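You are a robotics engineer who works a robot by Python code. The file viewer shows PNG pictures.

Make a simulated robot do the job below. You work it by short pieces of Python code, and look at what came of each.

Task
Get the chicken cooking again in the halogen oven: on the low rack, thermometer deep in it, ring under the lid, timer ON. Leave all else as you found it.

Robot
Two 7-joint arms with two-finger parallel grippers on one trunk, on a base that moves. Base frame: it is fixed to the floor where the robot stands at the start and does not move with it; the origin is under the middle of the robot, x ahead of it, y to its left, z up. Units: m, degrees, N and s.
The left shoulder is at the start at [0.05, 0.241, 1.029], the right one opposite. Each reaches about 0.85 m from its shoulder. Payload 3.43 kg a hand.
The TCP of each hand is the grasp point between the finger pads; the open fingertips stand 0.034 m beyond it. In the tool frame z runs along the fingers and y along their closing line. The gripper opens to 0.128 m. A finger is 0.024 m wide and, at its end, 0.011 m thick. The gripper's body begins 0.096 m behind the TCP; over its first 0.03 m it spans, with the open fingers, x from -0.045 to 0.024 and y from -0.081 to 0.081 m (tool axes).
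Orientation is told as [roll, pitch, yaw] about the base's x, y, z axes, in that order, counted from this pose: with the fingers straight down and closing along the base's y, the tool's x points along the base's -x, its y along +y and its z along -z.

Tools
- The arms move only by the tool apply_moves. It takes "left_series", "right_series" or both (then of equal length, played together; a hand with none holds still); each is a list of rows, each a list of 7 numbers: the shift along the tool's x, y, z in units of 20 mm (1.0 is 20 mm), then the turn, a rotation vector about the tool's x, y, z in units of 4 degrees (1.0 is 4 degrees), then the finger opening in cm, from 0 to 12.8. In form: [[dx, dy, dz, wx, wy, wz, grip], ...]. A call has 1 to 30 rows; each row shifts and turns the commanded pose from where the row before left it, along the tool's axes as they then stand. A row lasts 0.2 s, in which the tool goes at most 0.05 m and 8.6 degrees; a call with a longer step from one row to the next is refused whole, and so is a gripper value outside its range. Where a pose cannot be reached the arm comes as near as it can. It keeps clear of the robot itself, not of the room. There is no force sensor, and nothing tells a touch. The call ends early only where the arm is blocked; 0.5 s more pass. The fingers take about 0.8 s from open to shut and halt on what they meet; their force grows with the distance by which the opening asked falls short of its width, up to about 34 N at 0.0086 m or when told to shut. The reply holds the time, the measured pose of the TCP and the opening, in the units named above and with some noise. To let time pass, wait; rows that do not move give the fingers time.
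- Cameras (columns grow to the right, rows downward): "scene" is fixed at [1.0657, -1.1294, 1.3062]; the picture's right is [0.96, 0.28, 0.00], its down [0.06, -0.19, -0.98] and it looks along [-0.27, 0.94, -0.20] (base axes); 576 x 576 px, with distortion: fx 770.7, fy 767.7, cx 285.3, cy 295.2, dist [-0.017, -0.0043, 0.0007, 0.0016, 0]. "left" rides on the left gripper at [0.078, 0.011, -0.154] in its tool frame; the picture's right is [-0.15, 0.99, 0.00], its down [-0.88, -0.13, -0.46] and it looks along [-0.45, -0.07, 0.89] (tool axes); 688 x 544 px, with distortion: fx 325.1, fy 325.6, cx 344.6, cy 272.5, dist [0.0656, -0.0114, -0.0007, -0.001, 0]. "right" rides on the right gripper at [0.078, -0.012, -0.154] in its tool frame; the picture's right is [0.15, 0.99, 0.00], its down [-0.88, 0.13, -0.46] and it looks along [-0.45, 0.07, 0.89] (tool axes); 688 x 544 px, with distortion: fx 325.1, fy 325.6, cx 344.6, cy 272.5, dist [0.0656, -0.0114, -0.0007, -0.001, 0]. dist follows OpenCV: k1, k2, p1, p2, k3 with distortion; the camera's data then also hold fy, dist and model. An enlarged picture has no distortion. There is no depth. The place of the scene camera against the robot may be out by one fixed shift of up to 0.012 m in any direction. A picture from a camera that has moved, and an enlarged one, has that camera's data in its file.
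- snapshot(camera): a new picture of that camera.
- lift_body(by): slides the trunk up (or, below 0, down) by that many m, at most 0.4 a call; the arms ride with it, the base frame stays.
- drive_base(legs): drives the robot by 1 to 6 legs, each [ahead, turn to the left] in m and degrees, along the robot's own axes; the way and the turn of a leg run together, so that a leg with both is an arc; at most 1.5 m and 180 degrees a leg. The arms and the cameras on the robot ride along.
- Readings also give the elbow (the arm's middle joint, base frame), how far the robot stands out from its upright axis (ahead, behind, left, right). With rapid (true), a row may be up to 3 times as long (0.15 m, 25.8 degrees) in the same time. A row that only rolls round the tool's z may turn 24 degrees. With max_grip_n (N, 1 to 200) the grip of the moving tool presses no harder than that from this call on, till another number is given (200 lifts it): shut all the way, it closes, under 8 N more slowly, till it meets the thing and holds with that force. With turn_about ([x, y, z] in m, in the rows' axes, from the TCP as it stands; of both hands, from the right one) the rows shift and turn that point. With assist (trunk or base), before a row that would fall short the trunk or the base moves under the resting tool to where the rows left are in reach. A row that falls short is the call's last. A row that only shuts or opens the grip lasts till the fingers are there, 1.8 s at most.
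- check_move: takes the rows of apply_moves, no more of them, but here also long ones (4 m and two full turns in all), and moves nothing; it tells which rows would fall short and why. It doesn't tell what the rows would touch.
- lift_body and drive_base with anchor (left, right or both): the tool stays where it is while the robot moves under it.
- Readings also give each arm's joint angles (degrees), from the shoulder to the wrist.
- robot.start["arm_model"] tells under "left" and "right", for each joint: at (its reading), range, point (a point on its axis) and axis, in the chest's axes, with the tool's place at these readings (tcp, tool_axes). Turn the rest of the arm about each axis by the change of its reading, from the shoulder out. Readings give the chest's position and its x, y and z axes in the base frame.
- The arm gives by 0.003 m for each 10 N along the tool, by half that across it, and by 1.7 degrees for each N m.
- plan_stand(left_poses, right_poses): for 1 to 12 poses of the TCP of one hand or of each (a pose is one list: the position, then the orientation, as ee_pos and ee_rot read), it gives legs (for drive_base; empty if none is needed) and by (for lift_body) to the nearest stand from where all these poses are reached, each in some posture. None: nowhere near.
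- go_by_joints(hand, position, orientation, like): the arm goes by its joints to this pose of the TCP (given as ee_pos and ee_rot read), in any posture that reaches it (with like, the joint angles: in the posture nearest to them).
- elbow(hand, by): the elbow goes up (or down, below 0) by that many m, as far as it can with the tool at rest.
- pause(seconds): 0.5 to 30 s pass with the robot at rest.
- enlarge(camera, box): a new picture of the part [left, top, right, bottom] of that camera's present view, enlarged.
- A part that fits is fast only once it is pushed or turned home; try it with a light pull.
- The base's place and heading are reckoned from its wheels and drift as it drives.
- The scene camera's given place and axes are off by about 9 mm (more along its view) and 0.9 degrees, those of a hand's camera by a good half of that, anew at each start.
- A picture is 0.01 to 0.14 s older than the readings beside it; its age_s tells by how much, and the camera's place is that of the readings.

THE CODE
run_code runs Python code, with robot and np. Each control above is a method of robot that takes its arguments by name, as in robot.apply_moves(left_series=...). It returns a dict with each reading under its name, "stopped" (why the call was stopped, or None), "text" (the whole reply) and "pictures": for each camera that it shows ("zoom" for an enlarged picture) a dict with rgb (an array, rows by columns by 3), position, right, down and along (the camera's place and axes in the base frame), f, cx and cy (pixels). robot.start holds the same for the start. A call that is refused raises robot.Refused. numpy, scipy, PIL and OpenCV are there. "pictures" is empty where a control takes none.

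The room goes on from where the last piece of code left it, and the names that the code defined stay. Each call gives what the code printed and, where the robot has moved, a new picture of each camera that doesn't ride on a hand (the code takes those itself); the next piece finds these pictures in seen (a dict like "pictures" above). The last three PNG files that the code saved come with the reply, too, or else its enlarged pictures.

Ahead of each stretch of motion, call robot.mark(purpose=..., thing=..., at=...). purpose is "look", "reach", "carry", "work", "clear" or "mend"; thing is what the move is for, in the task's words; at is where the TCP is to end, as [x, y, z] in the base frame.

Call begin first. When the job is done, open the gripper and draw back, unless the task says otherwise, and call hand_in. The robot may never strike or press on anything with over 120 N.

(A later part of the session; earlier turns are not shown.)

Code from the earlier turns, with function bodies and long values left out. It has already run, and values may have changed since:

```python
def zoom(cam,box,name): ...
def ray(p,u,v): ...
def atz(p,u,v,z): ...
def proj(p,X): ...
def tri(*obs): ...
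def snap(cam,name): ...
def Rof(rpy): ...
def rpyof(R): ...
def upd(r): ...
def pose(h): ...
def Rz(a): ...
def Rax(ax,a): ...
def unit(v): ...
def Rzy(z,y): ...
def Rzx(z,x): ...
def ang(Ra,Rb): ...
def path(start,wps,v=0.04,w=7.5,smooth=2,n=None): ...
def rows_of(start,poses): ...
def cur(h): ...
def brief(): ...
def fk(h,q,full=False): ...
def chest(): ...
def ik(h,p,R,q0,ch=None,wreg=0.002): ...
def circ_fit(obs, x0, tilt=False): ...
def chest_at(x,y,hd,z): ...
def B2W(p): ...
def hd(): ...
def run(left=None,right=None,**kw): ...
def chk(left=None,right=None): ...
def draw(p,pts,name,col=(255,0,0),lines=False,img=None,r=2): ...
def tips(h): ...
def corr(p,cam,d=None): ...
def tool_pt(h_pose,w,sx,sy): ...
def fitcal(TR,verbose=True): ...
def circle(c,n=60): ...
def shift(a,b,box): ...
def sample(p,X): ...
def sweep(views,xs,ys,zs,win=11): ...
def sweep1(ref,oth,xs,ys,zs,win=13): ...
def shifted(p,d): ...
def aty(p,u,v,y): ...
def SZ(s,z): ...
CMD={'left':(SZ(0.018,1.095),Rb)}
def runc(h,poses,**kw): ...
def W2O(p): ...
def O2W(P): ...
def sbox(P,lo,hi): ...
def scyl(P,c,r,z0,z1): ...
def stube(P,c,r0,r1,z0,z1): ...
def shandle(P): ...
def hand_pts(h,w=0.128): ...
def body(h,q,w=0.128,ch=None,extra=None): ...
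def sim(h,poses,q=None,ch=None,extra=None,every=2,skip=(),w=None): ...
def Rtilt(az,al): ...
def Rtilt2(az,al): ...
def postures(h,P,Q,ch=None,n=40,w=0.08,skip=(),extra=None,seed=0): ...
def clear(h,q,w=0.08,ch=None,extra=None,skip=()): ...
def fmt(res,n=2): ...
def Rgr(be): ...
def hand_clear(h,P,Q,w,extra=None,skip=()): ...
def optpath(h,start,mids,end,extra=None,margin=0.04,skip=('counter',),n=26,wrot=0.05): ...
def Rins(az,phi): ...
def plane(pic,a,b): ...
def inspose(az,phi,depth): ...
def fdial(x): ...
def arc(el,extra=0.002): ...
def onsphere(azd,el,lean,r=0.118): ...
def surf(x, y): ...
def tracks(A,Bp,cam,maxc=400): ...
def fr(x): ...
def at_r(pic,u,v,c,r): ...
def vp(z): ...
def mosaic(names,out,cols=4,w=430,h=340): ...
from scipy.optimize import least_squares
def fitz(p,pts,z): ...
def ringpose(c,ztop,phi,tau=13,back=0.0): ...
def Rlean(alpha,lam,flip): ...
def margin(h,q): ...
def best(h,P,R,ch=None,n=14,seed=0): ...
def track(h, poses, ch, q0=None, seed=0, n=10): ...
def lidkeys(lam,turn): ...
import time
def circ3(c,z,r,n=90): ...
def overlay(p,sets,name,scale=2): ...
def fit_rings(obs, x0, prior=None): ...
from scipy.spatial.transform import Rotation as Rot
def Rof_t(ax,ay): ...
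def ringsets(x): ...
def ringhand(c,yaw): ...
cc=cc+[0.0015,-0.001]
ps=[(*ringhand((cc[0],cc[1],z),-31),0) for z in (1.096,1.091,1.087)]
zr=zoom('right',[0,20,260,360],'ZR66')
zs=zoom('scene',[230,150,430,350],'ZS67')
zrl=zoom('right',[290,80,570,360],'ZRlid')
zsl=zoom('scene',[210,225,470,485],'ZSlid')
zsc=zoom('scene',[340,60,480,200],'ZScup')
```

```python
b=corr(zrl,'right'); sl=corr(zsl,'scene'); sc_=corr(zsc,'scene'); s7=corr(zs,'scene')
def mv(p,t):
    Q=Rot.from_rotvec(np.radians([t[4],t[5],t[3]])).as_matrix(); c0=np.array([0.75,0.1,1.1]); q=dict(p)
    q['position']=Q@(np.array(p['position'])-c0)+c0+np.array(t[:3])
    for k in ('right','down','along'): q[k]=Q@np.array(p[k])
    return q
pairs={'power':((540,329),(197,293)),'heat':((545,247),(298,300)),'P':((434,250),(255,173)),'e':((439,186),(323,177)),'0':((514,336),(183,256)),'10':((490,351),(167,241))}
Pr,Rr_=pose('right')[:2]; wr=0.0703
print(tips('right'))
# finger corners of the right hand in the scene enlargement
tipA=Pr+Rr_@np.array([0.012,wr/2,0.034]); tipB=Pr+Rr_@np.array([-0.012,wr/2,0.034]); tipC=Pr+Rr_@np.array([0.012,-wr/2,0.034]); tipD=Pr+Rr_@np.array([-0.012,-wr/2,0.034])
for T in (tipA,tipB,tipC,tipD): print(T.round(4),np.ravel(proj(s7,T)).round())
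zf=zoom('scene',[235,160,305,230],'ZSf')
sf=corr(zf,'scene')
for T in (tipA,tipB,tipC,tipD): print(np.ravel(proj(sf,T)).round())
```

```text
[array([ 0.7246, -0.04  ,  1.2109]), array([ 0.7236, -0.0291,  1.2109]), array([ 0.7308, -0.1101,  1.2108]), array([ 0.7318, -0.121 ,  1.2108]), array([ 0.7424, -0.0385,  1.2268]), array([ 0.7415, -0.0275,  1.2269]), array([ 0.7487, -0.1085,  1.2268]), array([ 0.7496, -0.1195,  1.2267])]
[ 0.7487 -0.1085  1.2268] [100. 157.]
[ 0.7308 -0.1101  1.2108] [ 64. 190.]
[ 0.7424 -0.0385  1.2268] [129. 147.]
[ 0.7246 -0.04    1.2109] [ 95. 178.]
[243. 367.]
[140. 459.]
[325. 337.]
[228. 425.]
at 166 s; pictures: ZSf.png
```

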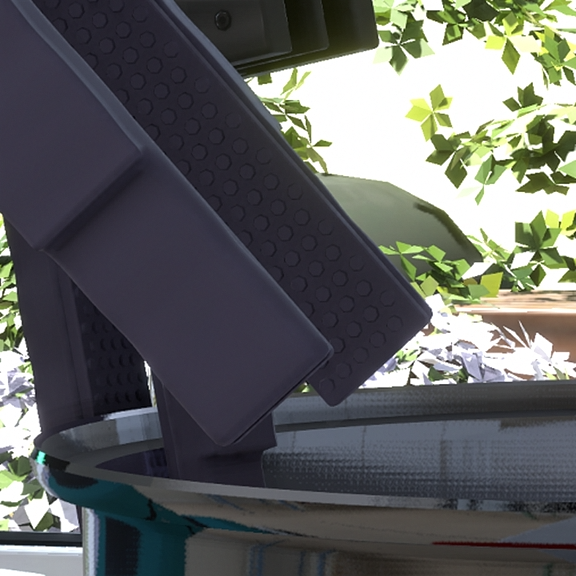

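```python
s63=corr(robot.enlarge(camera='scene',box=[340,150,500,310])['pictures']['zoom'],'scene')
cor=[(sf,(0.7424,-0.0385,1.2268),(432,318),1),(sf,(0.7246,-0.04,1.2109),(331,408),1),(sf,(0.7496,-0.1195,1.2267),(330,352),1),(sf,(0.7318,-0.121,1.2108),(222,450),1),
     (s7,(0.7335,0.252,1.095),(287,319),1),(s7,(0.7335,0.252,1.177),(288,187),1),(s63,(0.8044,0.932,1.084),(280,290),0.5)]
def dirr(p,u,v):
    rr=ray(p,u,v); d=np.array(rr[1] if isinstance(rr,tuple) else rr); return d/np.linalg.norm(d)
def resS(t):
    out=[]
    for p,X,uv,w in cor:
        q=mv(p,t); d=dirr(q,*uv); W=np.array(X)-q['position']; e=W-(W@d)*d
        out+=[w*1000*e@q['right'],w*1000*e@q['down']]
    q=mv(sl,t)
    for k,(u1,u2) in pairs.items():
        d1=dirr(b,*u1); d2=dirr(q,*u2); n=np.cross(d1,d2); n/=np.linalg.norm(n)
        out.append(0.7*1000*(q['position']-np.array(b['position']))@n)
    out+=[t[1]/0.02,t[4]/0.4,t[5]/0.4]
    return np.array(out)
r=least_squares(resS,np.zeros(6),x_scale=[.001,.001,.001,.1,.1,.1]); TS=r.x; print(TS.round(4),r.fun.round(1))
def SC(p): return mv(corr(p,'scene'),TS)
sl2=SC(zsl); F={}
for k,(u1,u2) in pairs.items():
    X,e=tri((b,*u1),(sl2,*u2)); F[k]=X; print(k,X.round(4),e)
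# glass rim of the lid from the right camera
rim=[(280,122),(240,130),(200,149),(165,178),(135,220),(118,265),(114,310),(122,365),(145,420),(180,461),(230,497),(280,515),(455,490),(490,455),(510,415)]
for z in (0.965,0.972,0.98): print(z,fitz(b,rim,z))
print('door',aty(SC(zsc),163,250,0.075),'pelmet',aty(SC(zsc),205,340,0.067),aty(SC(zsc),230,380,0.067),'knob',aty(SC(zsc),86,165,0.094))
```

```text
[-0.0276  0.0132 -0.005   1.5845 -0.0561 -0.139 ] [-0.1  0.1  0.3 -0.2 -0.3  0.   0.1 -0.5 -0.6 -0.5 -0.   1.7  0.5 -0.8
  0.3 -0.3 -0.3 -0.2 -0.1 -0.1  0.7 -0.1 -0.3]
power [ 0.8356 -0.2961  1.0658] [0.0002 0.0002]
heat [ 0.8892 -0.2961  1.0669] [0.0002 0.0002]
P [ 0.843  -0.2058  1.1117] [0.0002 0.0002]
e [ 0.8814 -0.2051  1.1118] [0.0001 0.0001]
0 [ 0.8212 -0.2724  1.0785] [0.0001 0.0001]
10 [ 0.8075 -0.2569  1.082 ] [0.0001 0.0001]
0.965 (array([ 0.8628, -0.1941,  0.1588]), array([ 1.1,  1.1,  0.1, -0.9, -1.3, -0.7, -0.8,  0.1,  1.8,  1. ,  0.4,
       -1.4,  0.9,  0.5, -1.7]))
0.972 (array([ 0.8597, -0.1922,  0.1563]), array([ 1.1,  1.1,  0.1, -0.9, -1.3, -0.7, -0.8,  0.1,  1.8,  1. ,  0.4,
       -1.4,  0.9,  0.5, -1.7]))
0.98 (array([ 0.8562, -0.19  ,  0.1534]), array([ 1.1,  1. ,  0.1, -0.9, -1.2, -0.7, -0.8,  0.1,  1.7,  1. ,  0.4,
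       -1.3,  0.9,  0.5, -1.7]))
door [0.8524 0.075  1.3402] pelmet [0.8704 0.067  1.3075] [0.88   0.067  1.2931] knob [0.8187 0.094  1.3722]
at 166 s; pictures: 409_zoom.png
```

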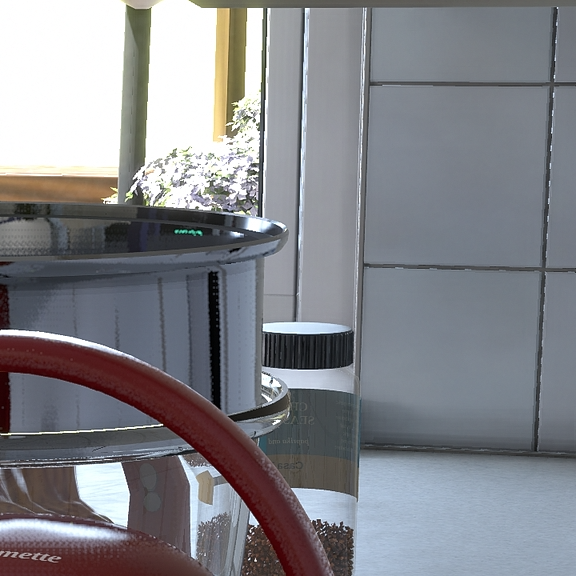

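```python
bb=corr(zr,'right')
A=atz(bb,295,0,0.91); B=atz(bb,686,94,0.91); C=atz(b,315,0,0.91); D=atz(b,686,86,0.91)
print(A,B,C,D, np.degrees(np.arctan2(A[0]-D[0],A[1]-D[1])))
for nm,pts in (('outer',[(88,240),(103,170),(140,105),(200,58),(250,42),(290,37),(350,47),(400,73),(450,125),(485,190),(503,260)]),('inner',[(132,165),(160,115),(210,78),(260,65),(300,64),(350,77),(400,108),(440,160),(468,215)])):
    print(nm,[tuple(aty(sl2,u,v,-0.192)[[0,2]].round(3).tolist()) for u,v in pts])
print('pivot R',aty(sl2,507,268,-0.192),'pivot L',aty(sl2,88,243,-0.192))
LC=np.array([0.861,-0.192])
def arch(c,zp,rx,rz,dy,n=40):
    t=np.linspace(0,np.pi,n); return np.column_stack([c[0]+rx*np.cos(t),np.full(n,c[1]+dy),zp+rz*np.sin(t)])
S=[(arch(LC,1.064,0.126,0.128,0.012),(0,255,0)),(arch(LC,1.064,0.126,0.128,-0.012),(255,255,0)),(arch(LC,1.064,0.114,0.116,0.012),(0,255,255)),(arch(LC,1.064,0.114,0.116,-0.012),(255,0,255)),(circ3(LC,0.970,0.157),(255,255,255))]
overlay(b,S,'o1'); overlay(sl2,S,'o2')
```

```text
[1.1939 0.2668 0.91  ] [ 1.201  -0.1853  0.91  ] [ 1.1982 -0.1559  0.91  ] [ 1.2079 -0.5409  0.91  ] -0.9956087851424036
outer [(0.739, 1.062), (0.748, 1.105), (0.771, 1.144), (0.806, 1.173), (0.835, 1.183), (0.858, 1.187), (0.892, 1.183), (0.92, 1.17), (0.948, 1.142), (0.968, 1.108), (0.98, 1.069)]
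inner [(0.766, 1.109), (0.783, 1.139), (0.812, 1.162), (0.841, 1.17), (0.864, 1.172), (0.892, 1.166), (0.921, 1.15), (0.943, 1.123), (0.96, 1.093)]
pivot R [ 0.982  -0.192   1.0649] pivot L [ 0.7385 -0.192   1.06  ]
at 166 s; pictures: o1.png, o2.png
```

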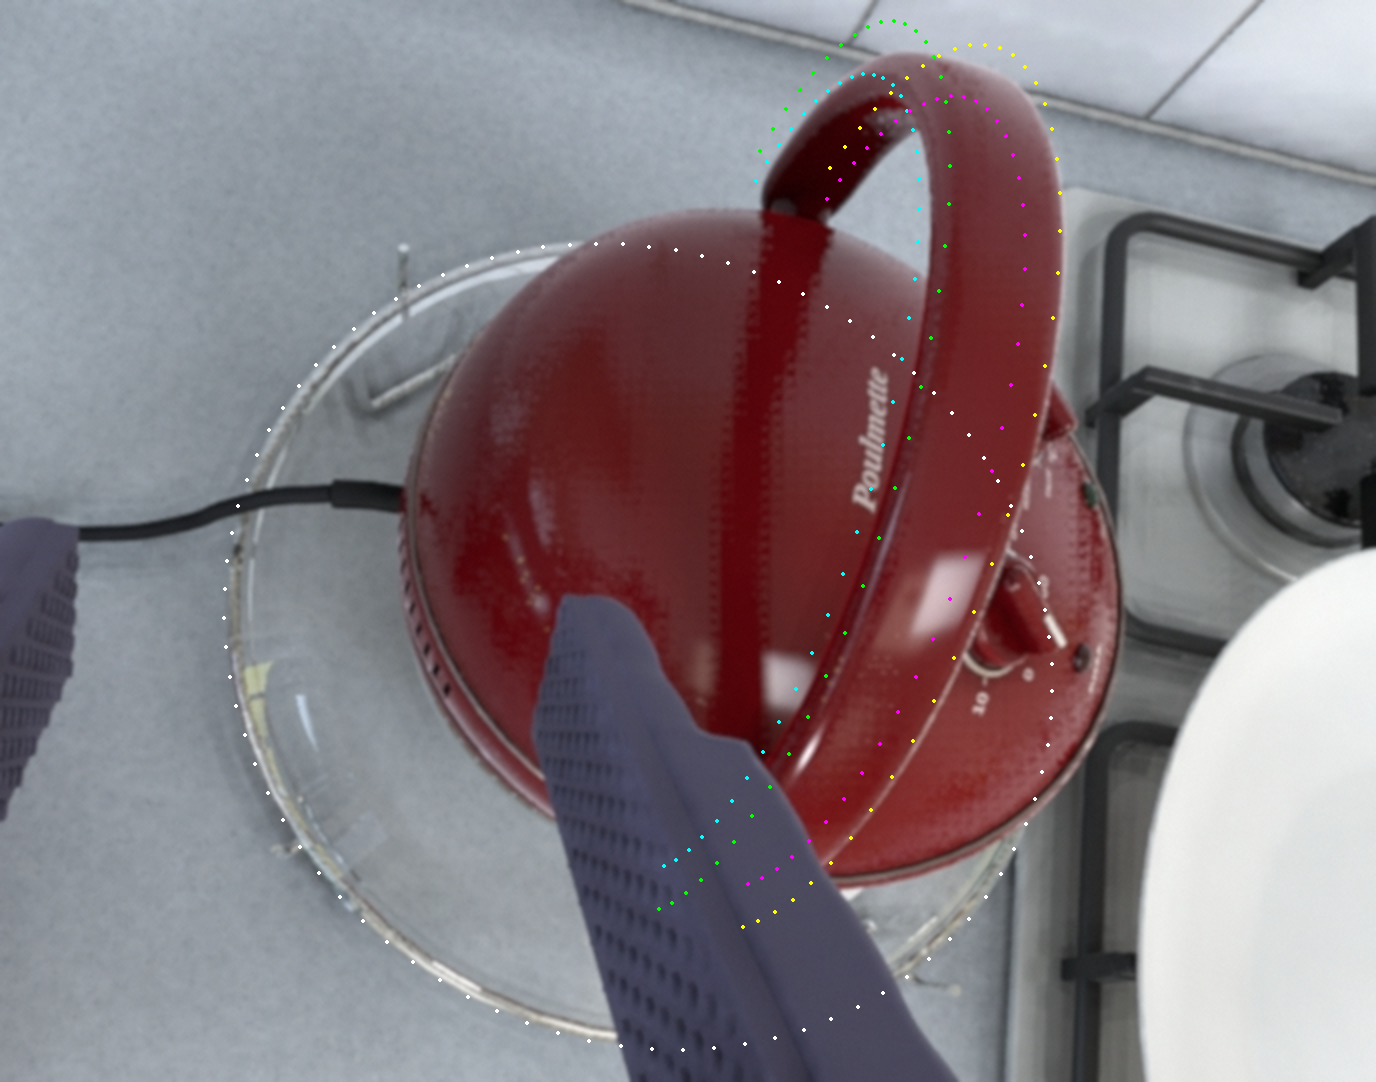

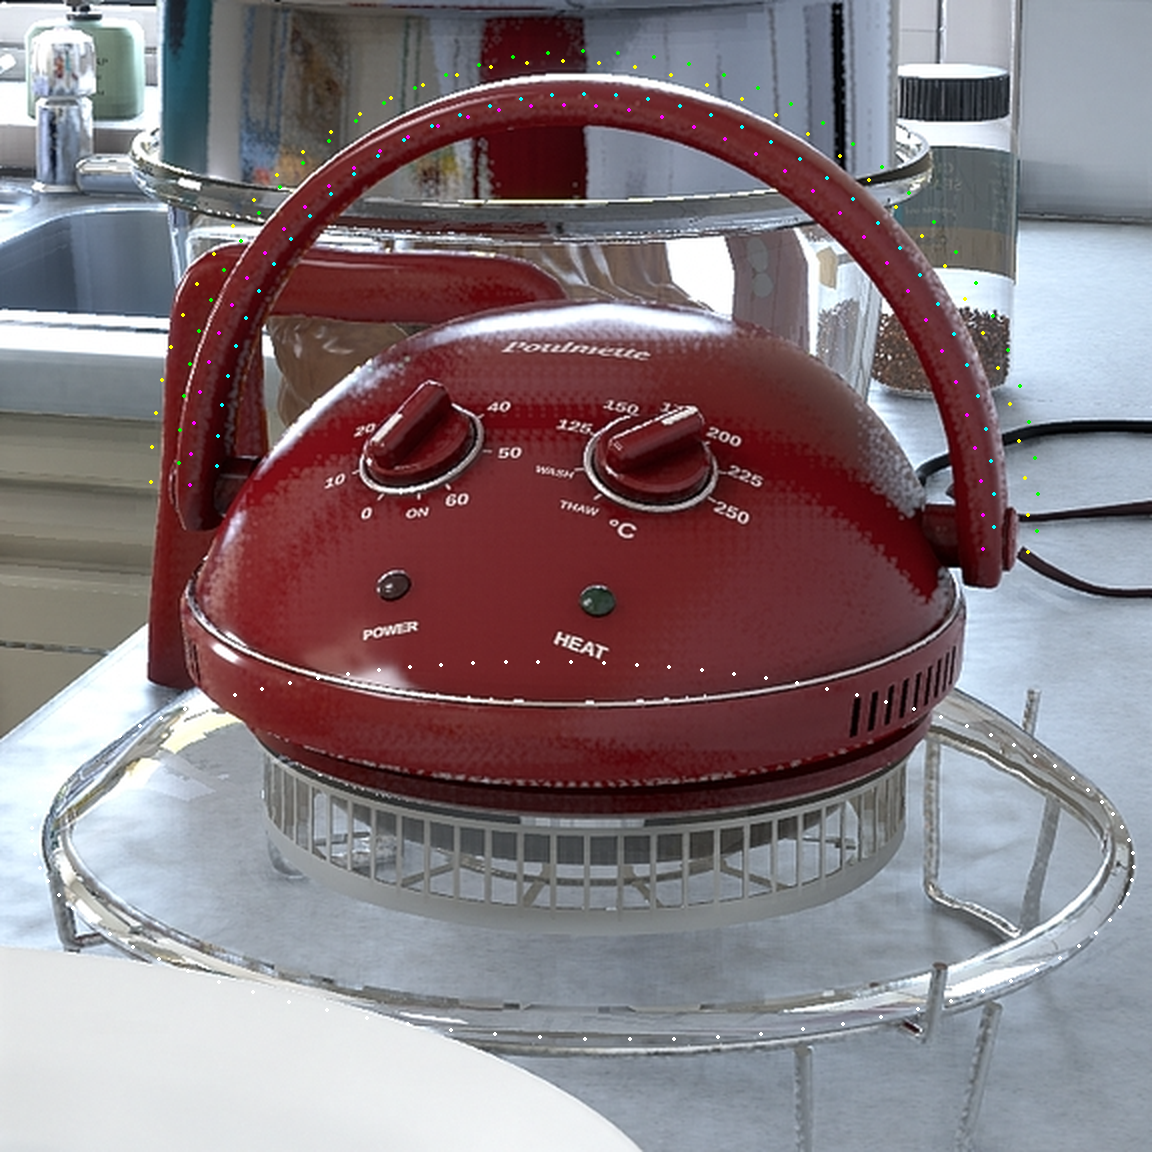

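```python
BC=np.array([0.7335,0.252])
H0=np.array([0.861,-0.192,1.1795]); H1=np.array([BC[0],BC[1],1.3835])
def lidkeys(lam,turn):
    return [(H0,Rlean(0,lam,True)),(np.array([0.85,-0.192,1.25]),Rlean(0,lam,True)),(np.array([0.79,-0.16,1.40]),Rlean(turn*0.3,lam,True)),(np.array([0.72,-0.05,1.42]),Rlean(turn*0.6,lam,True)),(np.array([0.695,0.08,1.42]),Rlean(turn*0.8,lam,True)),(np.array([0.715,0.235,1.415]),Rlean(turn,lam,True)),(H1,Rlean(turn,lam,True)),
            (np.array([0.735,0.33,1.375]),Rlean(turn+8,lam-5,True)),(np.array([0.74,0.405,1.29]),Rlean(turn+15,lam-10,True))]
qR=np.array([141.5,106.2,-81.8,125.0,-87.7,108.0,24.8])
t0=time.time()
for (x_,y_,hd_) in [(0.2897,0.3203,14.4),(0.19,0.295,14.4),(0.17,0.305,0)]:
    ch=chest_at(x_,y_,hd_,1.223)
    for lam in (60,72):
        r=track('right',lidkeys(lam,0),ch,n=3)
        print((x_,y_,hd_),lam,None if r is None else round(r[0]))
        if r: 
            for q in r[1]: print('    ',q.round().astype(int).tolist())
print(time.time()-t0)
for lam in (60,72):
    ks=[(P,R,5) for P,R in lidkeys(lam,0)]
    chk(right=ks)
```

```text
(0.2897, 0.3203, 14.4) 60 1
     [124, 113, -97, 107, -103, 57, 8]
     [127, 108, -87, 104, -101, 70, 7]
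     [141, 91, -73, 97, -101, 100, 12]
     [146, 83, -69, 114, -94, 113, 35]
     [153, 66, -76, 122, -87, 114, 63]
     [148, 39, -82, 116, -90, 109, 83]
     [144, 38, -84, 119, -94, 106, 87]
     [140, 29, -83, 110, -93, 101, 85]
     [131, 21, -87, 111, -98, 92, 90]
(0.2897, 0.3203, 14.4) 72 2
     [125, 120, -103, 111, -108, 41, 7]
     [127, 116, -92, 110, -103, 54, 7]
     [138, 100, -72, 107, -101, 85, 13]
     [143, 92, -66, 124, -98, 102, 35]
     [146, 71, -68, 133, -95, 111, 64]
     [142, 40, -76, 126, -103, 113, 88]
     [138, 38, -80, 129, -108, 111, 92]
     [135, 29, -79, 120, -107, 105, 91]
     [126, 20, -85, 120, -113, 98, 97]
(0.19, 0.295, 14.4) 60 13
     [120, 95, -104, 92, -105, 48, 15]
     [126, 92, -97, 90, -103, 60, 12]
     [141, 81, -88, 86, -103, 86, 13]
     [146, 77, -85, 105, -101, 98, 35]
     [145, 62, -85, 113, -99, 102, 58]
     [140, 36, -88, 104, -103, 100, 75]
     [137, 35, -91, 105, -106, 97, 78]
     [133, 25, -89, 95, -103, 92, 74]
     [124, 18, -91, 93, -105, 85, 76]
(0.19, 0.295, 14.4) 72 16
     [120, 101, -109, 98, -116, 31, 23]
     [125, 99, -101, 97, -110, 44, 16]
     [139, 90, -88, 97, -107, 72, 17]
     [144, 85, -84, 116, -108, 88, 37]
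     [143, 67, -85, 124, -110, 96, 62]
     [138, 39, -89, 114, -115, 99, 81]
     [134, 37, -91, 115, -120, 97, 85]
     [131, 28, -89, 106, -116, 91, 82]
     [123, 20, -92, 104, -120, 85, 85]
(0.17, 0.305, 0) 60 25
     [108, 66, -103, 74, -95, 37, 13]
     [115, 65, -100, 72, -92, 46, 10]
     [130, 60, -91, 71, -94, 69, 11]
     [137, 61, -90, 94, -97, 79, 34]
     [139, 48, -90, 102, -99, 84, 55]
     [138, 22, -91, 90, -102, 85, 69]
     [134, 20, -93, 91, -105, 82, 72]
     [132, 10, -90, 79, -100, 79, 65]
     [124, 2, -92, 76, -101, 73, 65]
(0.17, 0.305, 0) 72 28
     [105, 71, -104, 81, -112, 21, 28]
     [112, 71, -101, 81, -103, 31, 19]
     [127, 69, -92, 84, -100, 55, 18]
     [134, 68, -90, 105, -108, 68, 41]
     [137, 53, -89, 113, -112, 78, 63]
     [135, 26, -91, 102, -116, 83, 78]
     [132, 23, -93, 102, -121, 82, 82]
     [129, 14, -90, 92, -116, 77, 76]
     [122, 5, -93, 89, -118, 71, 78]
32.788063287734985
9 rows: right hand would fall short: row 9 (row 9: the arm would meet the other arm; short by 0.055 m and 4.0 degrees; the last pose is in reach with the trunk moved by -0.05 m; with assist the robot looks for a place from which the rows are in reach)
9 rows: right hand would fall short: row 7, 8, 9 (row 7: the arm would meet the other arm; short by 0.005 m and 0.0 degrees; the last pose is in reach with the trunk moved by -0.1 m; with assist the robot looks for a place from which the rows are in reach)
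at 166 s; pictures: scene
```

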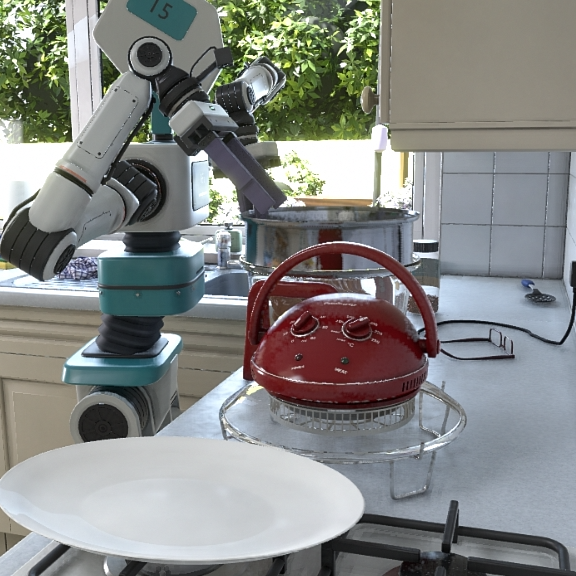

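```python
def afterdrive(P,R,new=(0.17,0.305,0.0),old=(0.2897,0.3203,14.4)):
    Q=Rz(new[2]-old[2]); return Q@(np.array(P)-[old[0],old[1],0])+[new[0],new[1],0], Q@R
def camview(h,P,R,X):
    c=np.array([0.078,0.011 if h=='left' else -0.012,-0.154]); s=1 if h=='left' else -1
    rt=np.array([-0.15*s,0.99,0]); dn=np.array([-0.88,-0.13*s,-0.46]); al=np.array([-0.45,-0.07*s,0.89])
    W=(np.array(X)-P)@R-c
    return np.array([344.6+325*W@rt/(W@al),272.5+325*W@dn/(W@al)]).round()
Pl,Rl=CMD['left'][:2]
Pp=np.array([0.60,0.66,1.26]); Rp=Rlean(-38,42,True)
Pq,Rq=afterdrive(Pp,Rp); print(Pq,rpyof(Rq))
for az in (0,90,180,270): print(az,camview('left',Pq,Rq,[BC[0]+0.165*np.cos(np.radians(az)),BC[1]+0.165*np.sin(np.radians(az)),1.179]))
up1=Pl-0.085*Rl[:,2]
psL=path((Pl,Rl,4.5),[(up1,Rl,4.5),(np.array([0.57,0.42,1.27]),Rlean(-22,25,True)@Rax([0,0,1],35),4.5),(Pp,Rp,4.5)],v=0.04)
print(len(psL),rpyof(Rlean(-22,25,True)@Rax([0,0,1],35)),rpyof(Rp)); sim('left',psL,every=2); chk(left=psL)
```

```text
[0.555  0.5569 1.26  ] [  0.   42.  127.6]
0 [235. -77.]
90 [271.  80.]
180 [510.  12.]
270 [ 433. -138.]
16 [-14.974   20.2544 120.3106] [  0.  42. 142.]
0 [0.579 0.274 1.175] [138  -3 -92 101 -53  74 -18] e0.000 el [0.49 0.58 1.45] bowl/finger 0.031 grips/finger 0.151
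2 [0.568 0.288 1.236] [143   1 -87  98 -48  81 -18] e0.000 el [0.47 0.6  1.47] bowl/finger 0.093 grips/finger 0.183
4 [0.568 0.328 1.25 ] [145  11 -89 105 -48  78  -7] e0.000 el [0.44 0.65 1.48] bowl/finger 0.107 grips/finger 0.172
6 [0.569 0.37  1.259] [149  20 -92 112 -48  75   4] e0.000 el [0.41 0.69 1.48] bowl/finger 0.120 grips/finger 0.165
8 [0.57  0.414 1.267] [152  30 -95 118 -49  73  14] e0.000 el [0.38 0.73 1.47] bowl/finger 0.134 grips/finger 0.168
10 [0.578 0.483 1.267] [151  46 -98 124 -52  73  13] e0.000 el [0.34 0.8  1.42] bowl/finger 0.155 grips/finger 0.166
12 [0.588 0.562 1.264] [ 149   64 -101  126  -54   75    6] e0.000 el [0.3  0.85 1.35] grips/finger 0.174 bowl/finger 0.191
14 [0.598 0.64  1.261] [ 146   78 -104  121  -56   78   -4] e0.000 el [0.26 0.87 1.29] knob2/hand 0.195 grips/finger 0.210
15 [0.6  0.66 1.26] [ 145   81 -104  119  -56   78   -6] e0.000 el [0.25 0.87 1.28] knob2/finger 0.193 door/finger 0.213
16 rows: left hand would fall short: row 4, 5, 6, 7, 8 (row 4: the arm would meet the robot's body; short by 0.01 m and 3.0 degrees; another posture of the arm reaches the last pose; with assist the robot looks for a place from which the rows are in reach)
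at 166 s; pictures: scene
```

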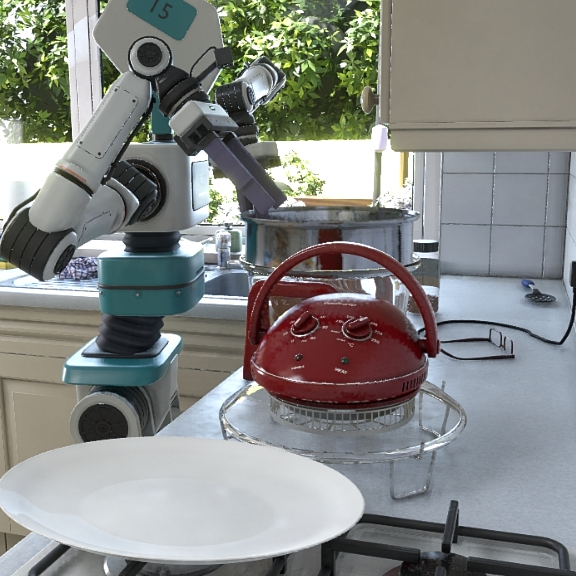

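```python
Pp=np.array([0.64,0.69,1.27]); Rp=Rlean(-40,56,True)
Pq,Rq=afterdrive(Pp,Rp); print(Pq,rpyof(Rq))
for az in (0,90,180,270): print(az,camview('left',Pq,Rq,[BC[0]+0.165*np.cos(np.radians(az)),BC[1]+0.165*np.sin(np.radians(az)),1.179]))
Ru=Rof((-5,0,78))
psL=path((Pl,Rl,4.5),[(Pl+[-0.006,0.002,0.04],Rof((-9,0,76)),4.5),(Pl+[-0.004,0.006,0.085],Ru,4.5),(np.array([0.61,0.44,1.25]),Rof((-8,14,105)),4.5),(Pp,Rp,4.5)],v=0.04)
print(len(psL)); sim('left',psL,every=2); chk(left=psL)
```

```text
[0.6012 0.576  1.27  ] [ -0.   56.  125.6]
0 [291.  42.]
90 [326. 147.]
180 [532.  91.]
270 [447.  -1.]
15
0 [0.58  0.274 1.174] [138  -4 -92  99 -53  75 -19] e0.000 el [0.49 0.58 1.45] bowl/finger 0.030 grips/finger 0.151
2 [0.581 0.294 1.234] [140  -1 -89  92 -46  85 -21] e0.000 el [0.48 0.59 1.46] bowl/finger 0.092 grips/finger 0.175
4 [0.594 0.361 1.245] [140  14 -92 100 -46  83 -15] e0.000 el [0.46 0.67 1.46] bowl/finger 0.105 grips/finger 0.151
6 [0.608 0.433 1.25 ] [140  30 -95 109 -48  80 -10] e0.000 el [0.42 0.74 1.43] bowl/finger 0.118 grips/finger 0.144
8 [0.618 0.503 1.255] [139  47 -97 115 -51  76 -10] e0.000 el [0.37 0.81 1.39] bowl/finger 0.146 grips/finger 0.148
10 [0.626 0.571 1.26 ] [137  64 -98 118 -53  73 -13] e0.000 el [0.32 0.86 1.33] knob2/hand 0.144 grips/finger 0.171
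12 [0.634 0.639 1.266] [135  78 -99 116 -54  70 -17] e0.000 el [0.27 0.87 1.28] knob2/hand 0.160 door/finger 0.177
14 [0.64 0.69 1.27] [ 134   86 -100  113  -52   67  -21] e0.000 el [0.24 0.88 1.25] knob2/finger 0.149 door/finger 0.167
15 rows: every row is in reach
at 166 s; pictures: scene
```

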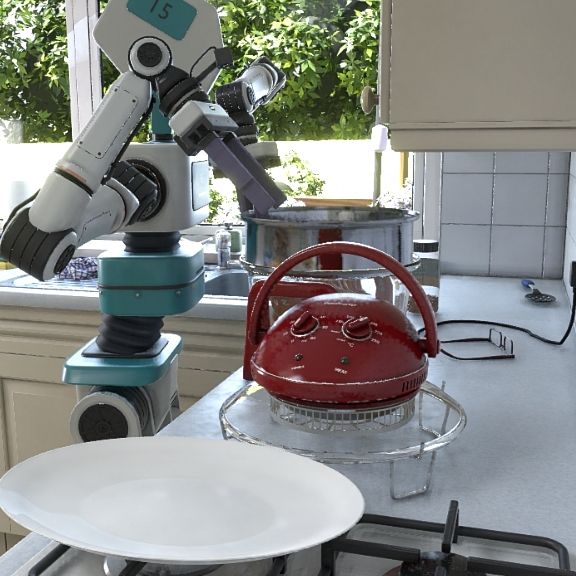

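```python
robot.mark(purpose='clear',thing='ring',at=[float(v) for v in Pp])
Pl2=Pl+[0,0,0.003]
runc('left',[(Pl2,Rl,0),(Pl2,Rl,5.0)])
psL=[(p,R,5.0) for p,R,g in psL]
runc('left',psL)
brief()
zs=zoom('scene',[230,150,430,350],'ZS68'); pL=snap('left','L68')
```

```text
left [0.5838 0.2736 1.1613] [-11.0, 0.5, 75.0] w 0.0501 dev [1.4947 0.4894 2.5669] 0.3
left [0.6398 0.6921 1.2733] [0.1, 55.8, 140.1] w 0.0501 dev [-0.2  2.1  3.3] 0.2
left [0.6398, 0.6921, 1.2733] [0.1, 55.8, 140.1] w 0.0501 q [132.1, 85.5, -97.8, 112.4, -52.1, 67.6, -21.2] el [0.2423, 0.8771, 1.2531]
right [0.7141, -0.0764, 1.244] [-0.1, 41.7, -175.0] w 0.0703 q [141.4, 106.3, -81.8, 125.0, -87.7, 108.0, 24.8] el [0.4309, -0.2041, 1.1675]
base [0.2897, 0.3203, 14.4] chest [0.2919, 0.323, 1.2248] t 171.2 stopped None
at 171 s; pictures: scene, ZS68.png, L68.png
```

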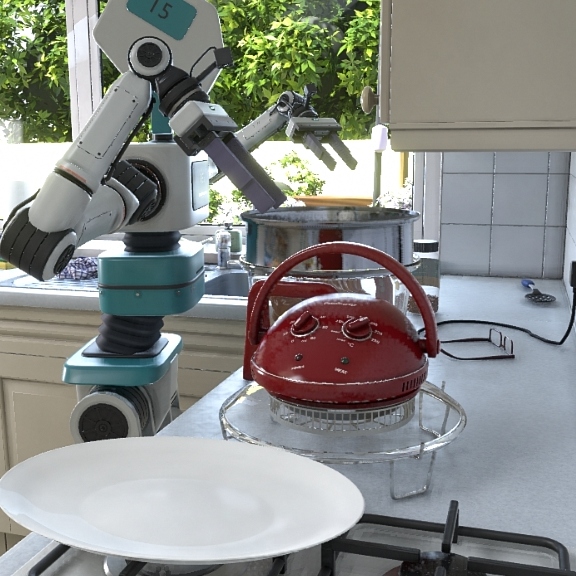

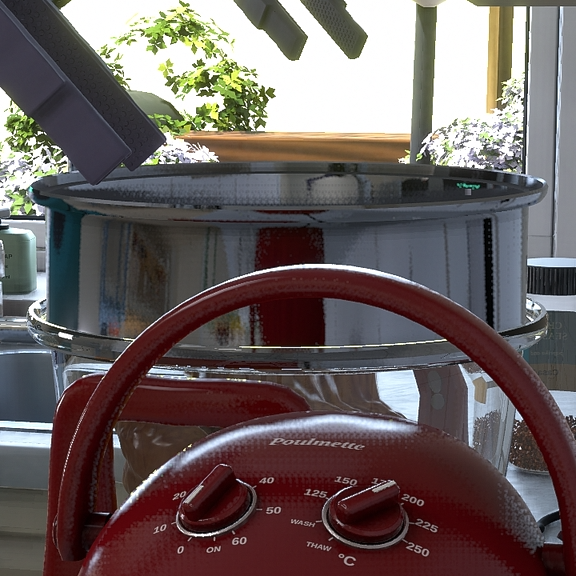

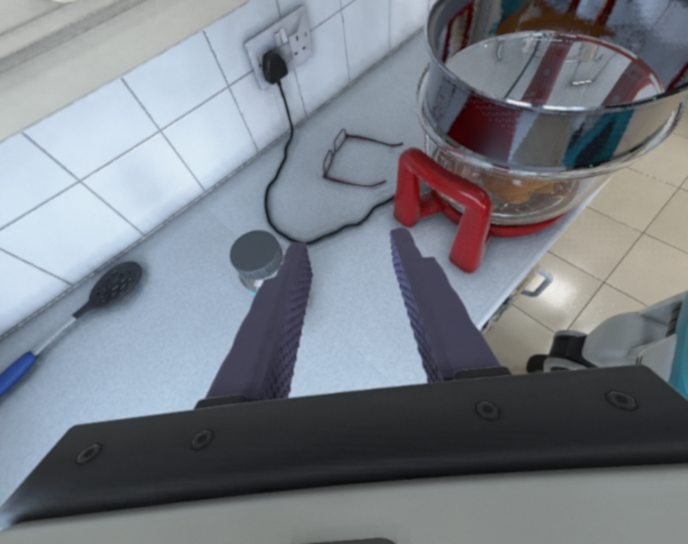

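```python
zk=zoom('left',[235,0,325,100],'ZLsock')
robot.mark(purpose='reach',thing='lid',at=[float(v) for v in H0])
r=robot.drive_base(legs=[[-0.121,-14.4]],anchor='right'); upd(r); print(r['stopped']); brief()
pR=snap('right','R69'); pL=snap('left','L69')
```

```text
None
left [0.6019, 0.5793, 1.2714] [0.1, 56.0, 126.1] w 0.0501 q [131.3, 85.9, -96.9, 112.9, -52.4, 67.4, -20.8] el [0.2602, 0.8597, 1.2486]
right [0.7176, -0.0747, 1.2447] [-0.2, 41.6, -175.4] w 0.0703 q [125.9, 70.7, -96.7, 100.4, -91.0, 76.8, 26.0] el [0.3233, -0.2167, 1.2917]
base [0.1726, 0.3074, -0.3] chest [0.1749, 0.3099, 1.2237] t 174.5 stopped None
at 175 s; pictures: scene, ZLsock.png, R69.png, L69.png
```

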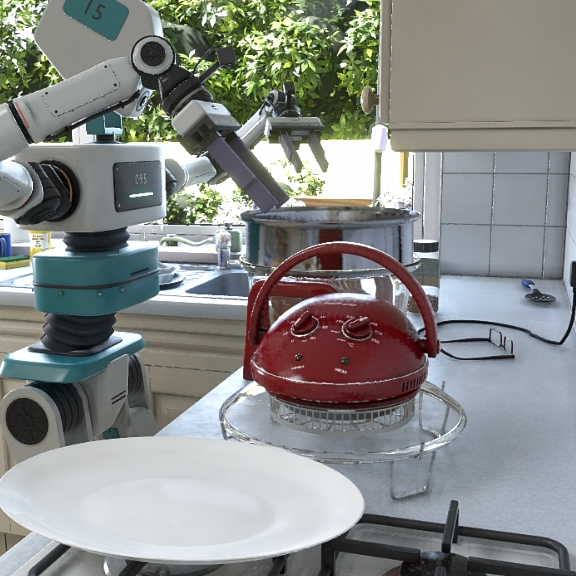

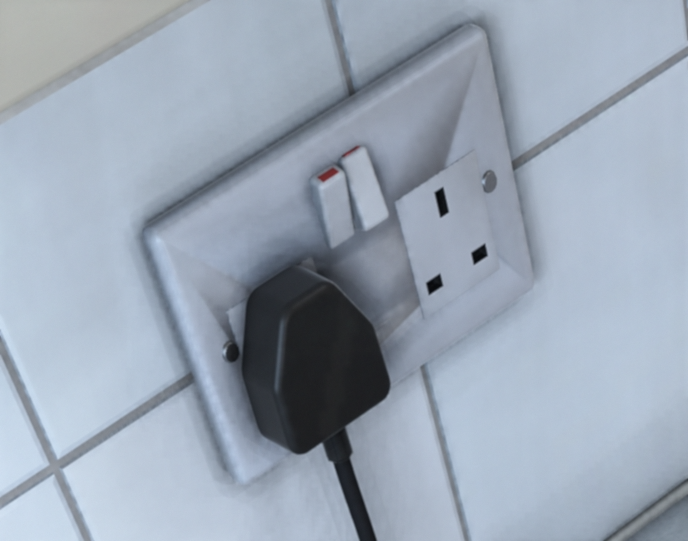

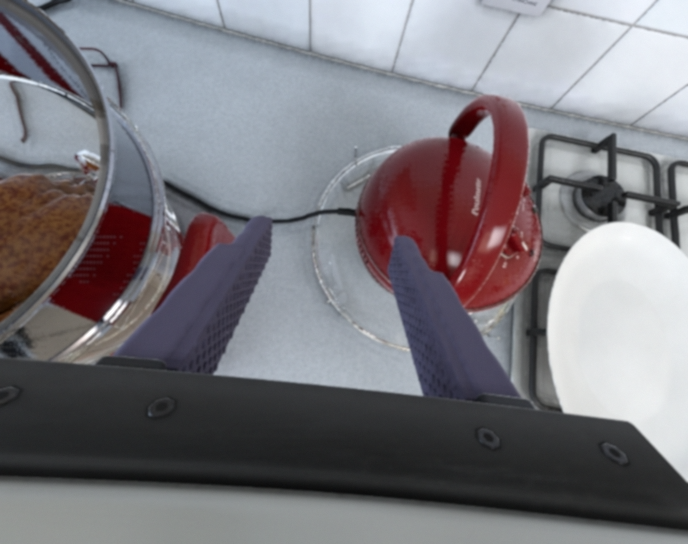

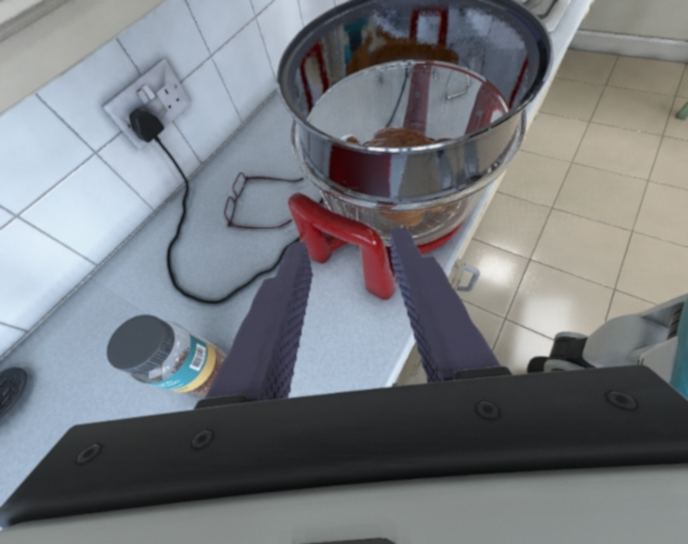

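```python
import cv2
zrl2=zoom('right',[290,80,570,360],'ZRlid2'); b2=corr(zrl2,'right')
zr2=zoom('right',[0,20,260,360],'ZR69'); zl2=zoom('left',[260,0,570,250],'ZL69')
def matchpt(p1,p2,u,v,s=14,sr=25):
    g1=cv2.cvtColor(p1['rgb'],cv2.COLOR_RGB2GRAY).astype(np.float32); g2=cv2.cvtColor(p2['rgb'],cv2.COLOR_RGB2GRAY).astype(np.float32)
    T=g1[v-s:v+s+1,u-s:u+s+1]; W=g2[max(v-sr-s,0):v+sr+s+1,max(u-sr-s,0):u+sr+s+1]
    M=cv2.matchTemplate(W,T,cv2.TM_CCOEFF_NORMED); j,i=np.unravel_index(M.argmax(),M.shape)
    return max(u-sr-s,0)+i+s,max(v-sr-s,0)+j+s,M.max()
A_=[];B_=[]
for (p1,p2,lst) in ((b,b2,[((434,250),1.1117),((439,186),1.1118),((490,351),1.082),((540,329),1.0658),((183,203),0.915),((140,426),0.96),((575,112),0.945),((555,485),0.945)]),(bb,corr(zr2,'right'),[((186,73),0.915),((50,190),0.915),((495,45),0.91)])):
    for (u,v),z in lst:
        u2,v2,s=matchpt(p1,p2,u,v)
        X1=atz(p1,u,v,z); X2=atz(p2,u2,v2,z); print((u,v),(u2,v2),round(float(s),2),(1000*(X2-X1)).round(1))
        if s>0.85: A_.append(X1[:2]);B_.append(X2[:2])
A_=np.array(A_);B_=np.array(B_)
def fr(t):
    Q=Rz(t[2])[:2,:2]; return ((A_-[0.8,0])@Q.T+[0.8,0]+t[:2]-B_).ravel()*1000
r=least_squares(fr,np.zeros(3),x_scale=[.001,.001,.1]); TD=r.x; print(TD,r.fun.round(1))
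def O1(X):
    X=np.array(X,float); Y=X.copy(); Y[:2]=Rz(TD[2])[:2,:2]@(X[:2]-[0.8,0])+[0.8,0]+TD[:2]; return Y
print(O1(H0),O1(H1))
c=O1(H1)
S=[(circ3(c,1.179,0.1655,120),(255,0,0)),(circ3(c,1.097,0.167,120),(0,255,255))]
overlay(corr(zl2,'left'),S,'o1'); overlay(corr(zr2,'right'),S,'o2')
```

```text
(434, 250) (np.int64(437), np.int64(254)) 0.98 [-0.7 -1.7  0. ]
(439, 186) (np.int64(442), np.int64(190)) 0.98 [-1.  -1.9  0. ]
(490, 351) (np.int64(493), np.int64(354)) 0.95 [-0.4 -1.6  0. ]
(540, 329) (np.int64(542), np.int64(332)) 0.96 [-1.  -1.3  0. ]
(183, 203) (np.int64(184), np.int64(205)) 0.97 [-0.7 -2.2  0. ]
(140, 426) (np.int64(142), np.int64(429)) 0.97 [-0.2 -1.6  0. ]
(575, 112) (np.int64(577), np.int64(112)) 1.0 [-0.6 -3.1  0. ]
(555, 485) (np.int64(557), np.int64(486)) 0.99 [-0.6 -1.7  0. ]
(186, 73) (np.int64(186), np.int64(75)) 0.99 [ 0.5 -3.3  0. ]
(50, 190) (np.int64(50), np.int64(194)) 0.99 [-0.2 -3.1  0. ]
(495, 45) (np.int64(495), np.int64(46)) 0.98 [-0.3 -2.8  0. ]
[-0.0003 -0.002  -0.1047] [ 0.1 -0.4  0.3 -0.3 -0.3 -0.4  0.2 -0.8  0.2 -0.1 -0.2 -0.3 -0.5  0.6
 -0.4 -0.3 -0.2  0.8  0.7  0.9  0.1  0.1]
[ 0.8604 -0.1941  1.1795] [0.7337 0.2501 1.3835]
at 175 s; pictures: ZL69.png, o1.png, o2.png
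```

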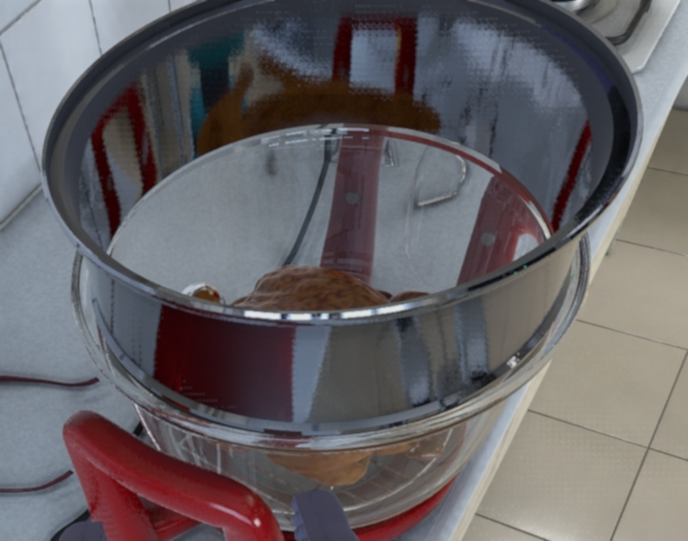

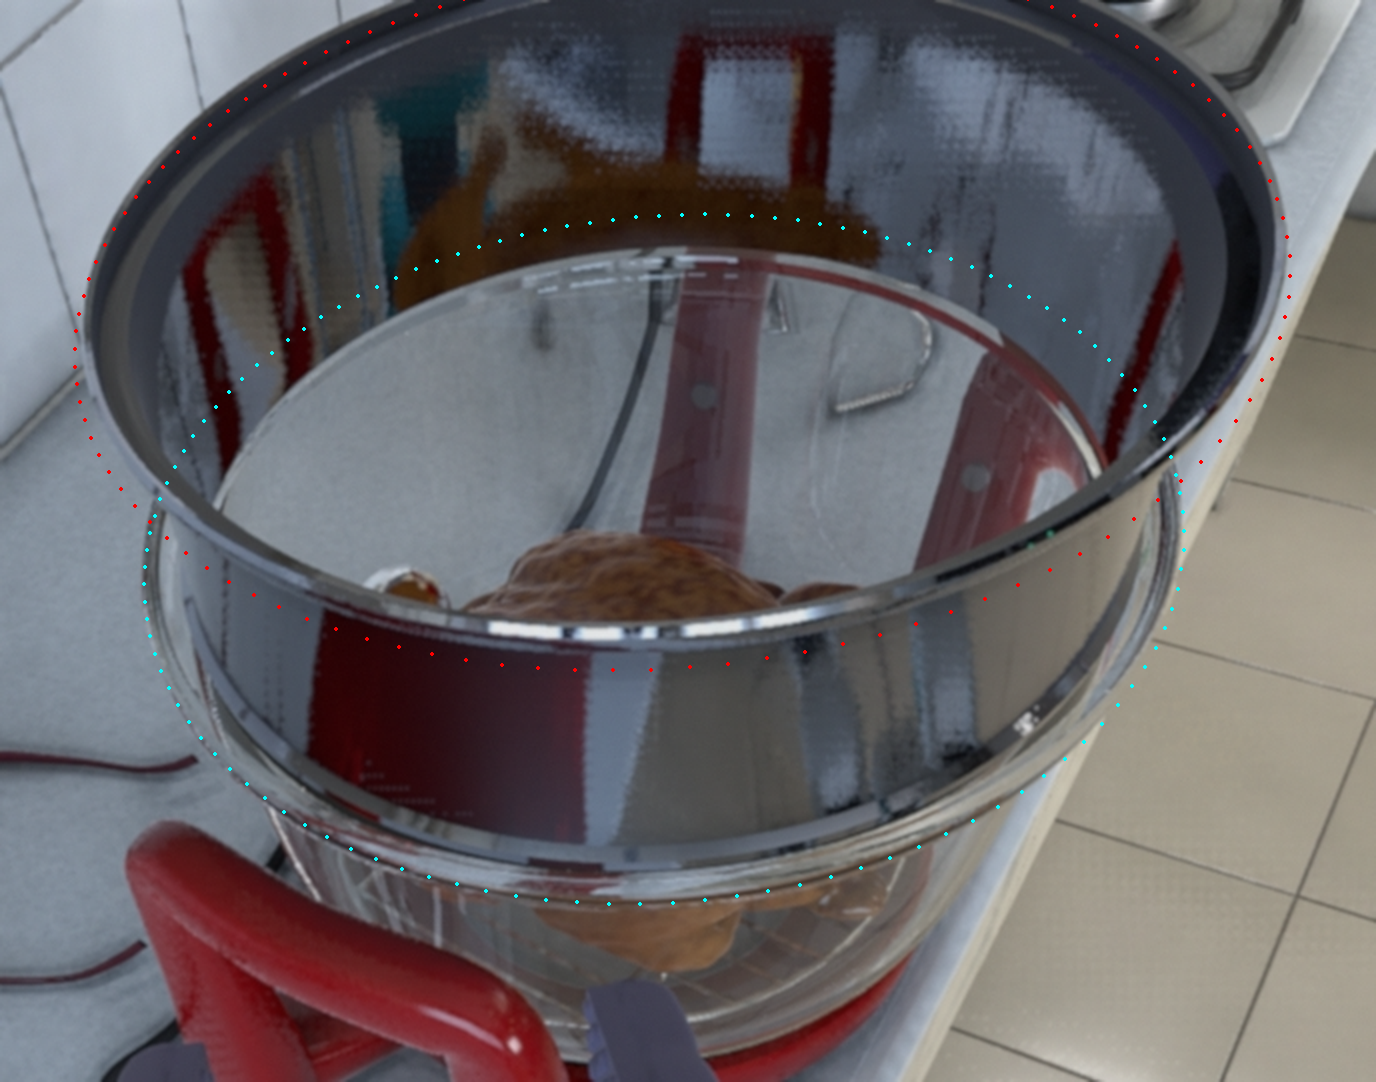

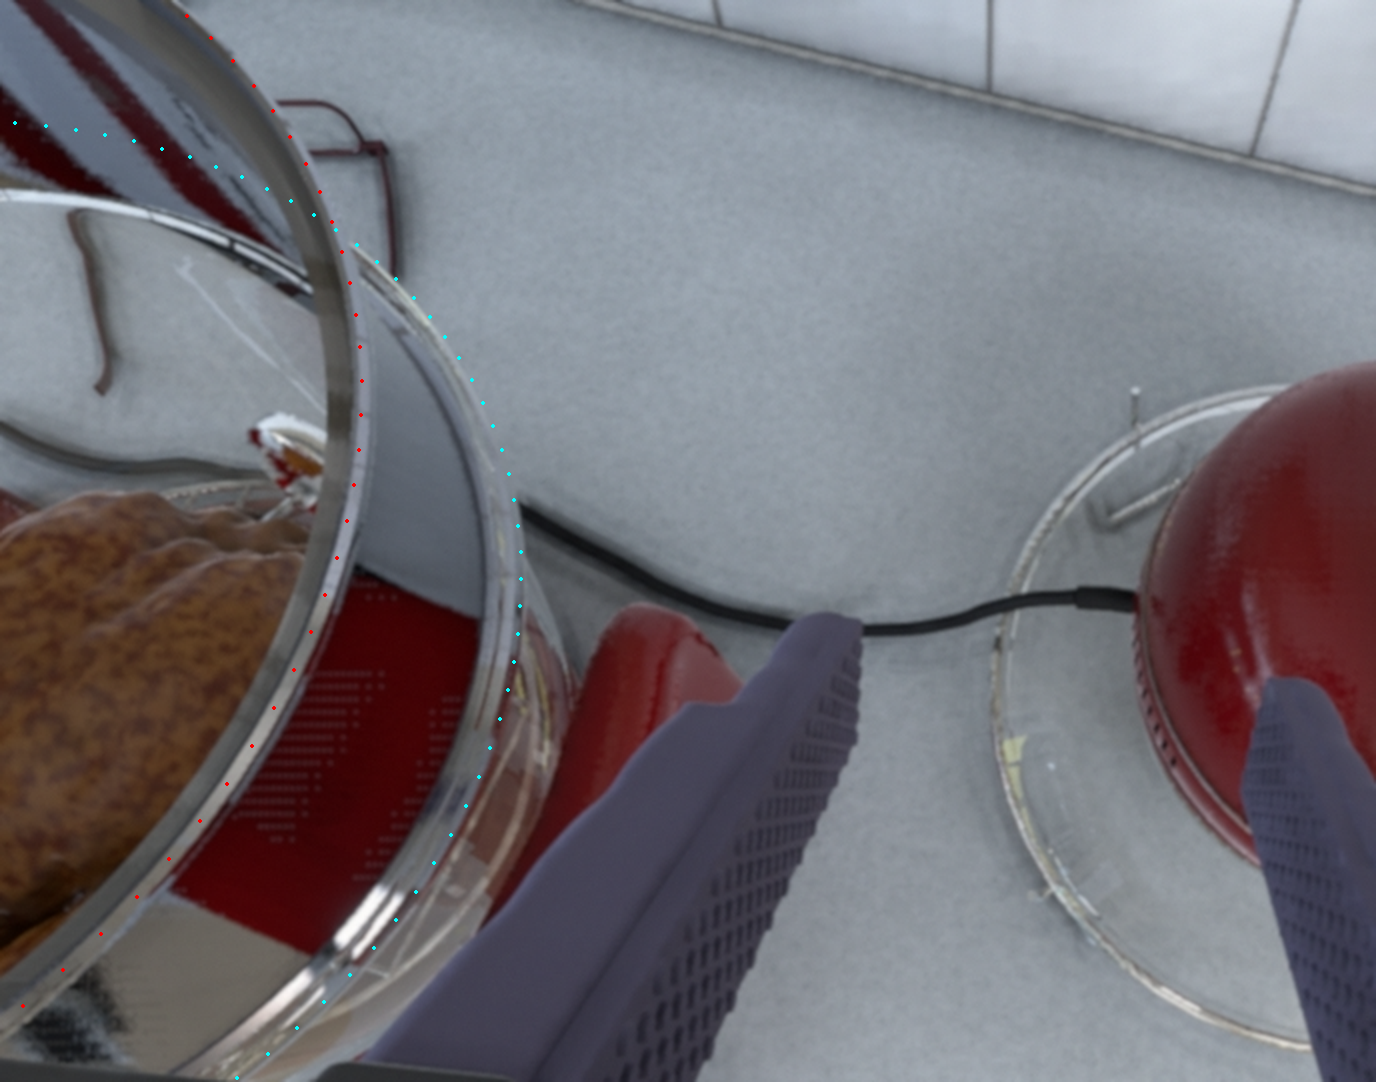

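```python
def O1p(p):
    q=dict(p); Q=Rz(TD[2]); q['position']=O1(p['position'])
    for k in ('right','down','along'): q[k]=Q@np.array(p[k])
    return q
def SC2(p): return O1p(SC(p))
ptsL=[(42,170),(45,130),(60,98),(90,62),(130,32),(180,5),(540,3),(580,22),(615,52),(637,90),(643,130),(635,165),(610,205),(570,243),(520,275),(460,300),(400,315),(320,324),(250,321),(180,306),(120,280),(75,247),(50,208)]
ptsR=[(92,3),(125,38),(150,72),(172,120),(185,170),(187,215),(180,265),(162,315),(135,375),(100,425),(60,472),(20,513)]
ptsS=[(31,190),(548,186),(290,163),(200,164),(400,164),(480,170),(290,206),(180,205),(420,203)]
x,f=fit_rings([(corr(zl2,'left'),0.1655,0,ptsL),(corr(zr2,'right'),0.1655,0,ptsR),(SC2(zs),0.1655,0,ptsS)],np.array([0.7337,0.248,1.179,0,0.]))
print(x.round(4),f.round(1)); RT=x.copy()
S=[(circ3((0,0),0,0.1655,120)@Rof_t(x[3],x[4]).T+x[:3],(255,0,0)),(circ3(c,1.097,0.167,120),(0,255,255))]
zs=zoom('scene',[230,150,430,350],'ZS69')
overlay(SC2(zs),S,'o1')
```

```text
[ 0.7345  0.2453  1.1821  0.0174 -0.8338] [-1.9 -0.6 -0.3  0.1 -0.   0.5 -1.3 -0.2 -0.2 -0.9 -1.6 -2.3 -2.9 -2.7
 -1.7 -1.  -0.6  0.1  0.4  0.4  0.1  0.4 -0.9 -2.9 -3.2 -2.4 -1.8 -0.6
  0.   0.3 -0.3  0.8  0.8  1.3  2.4 -0.8 -1.3 -0.3  0.3  0.  -1.1 -0.7
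 -0.5 -0.4]
at 175 s; pictures: ZS69.png, o1.png
```

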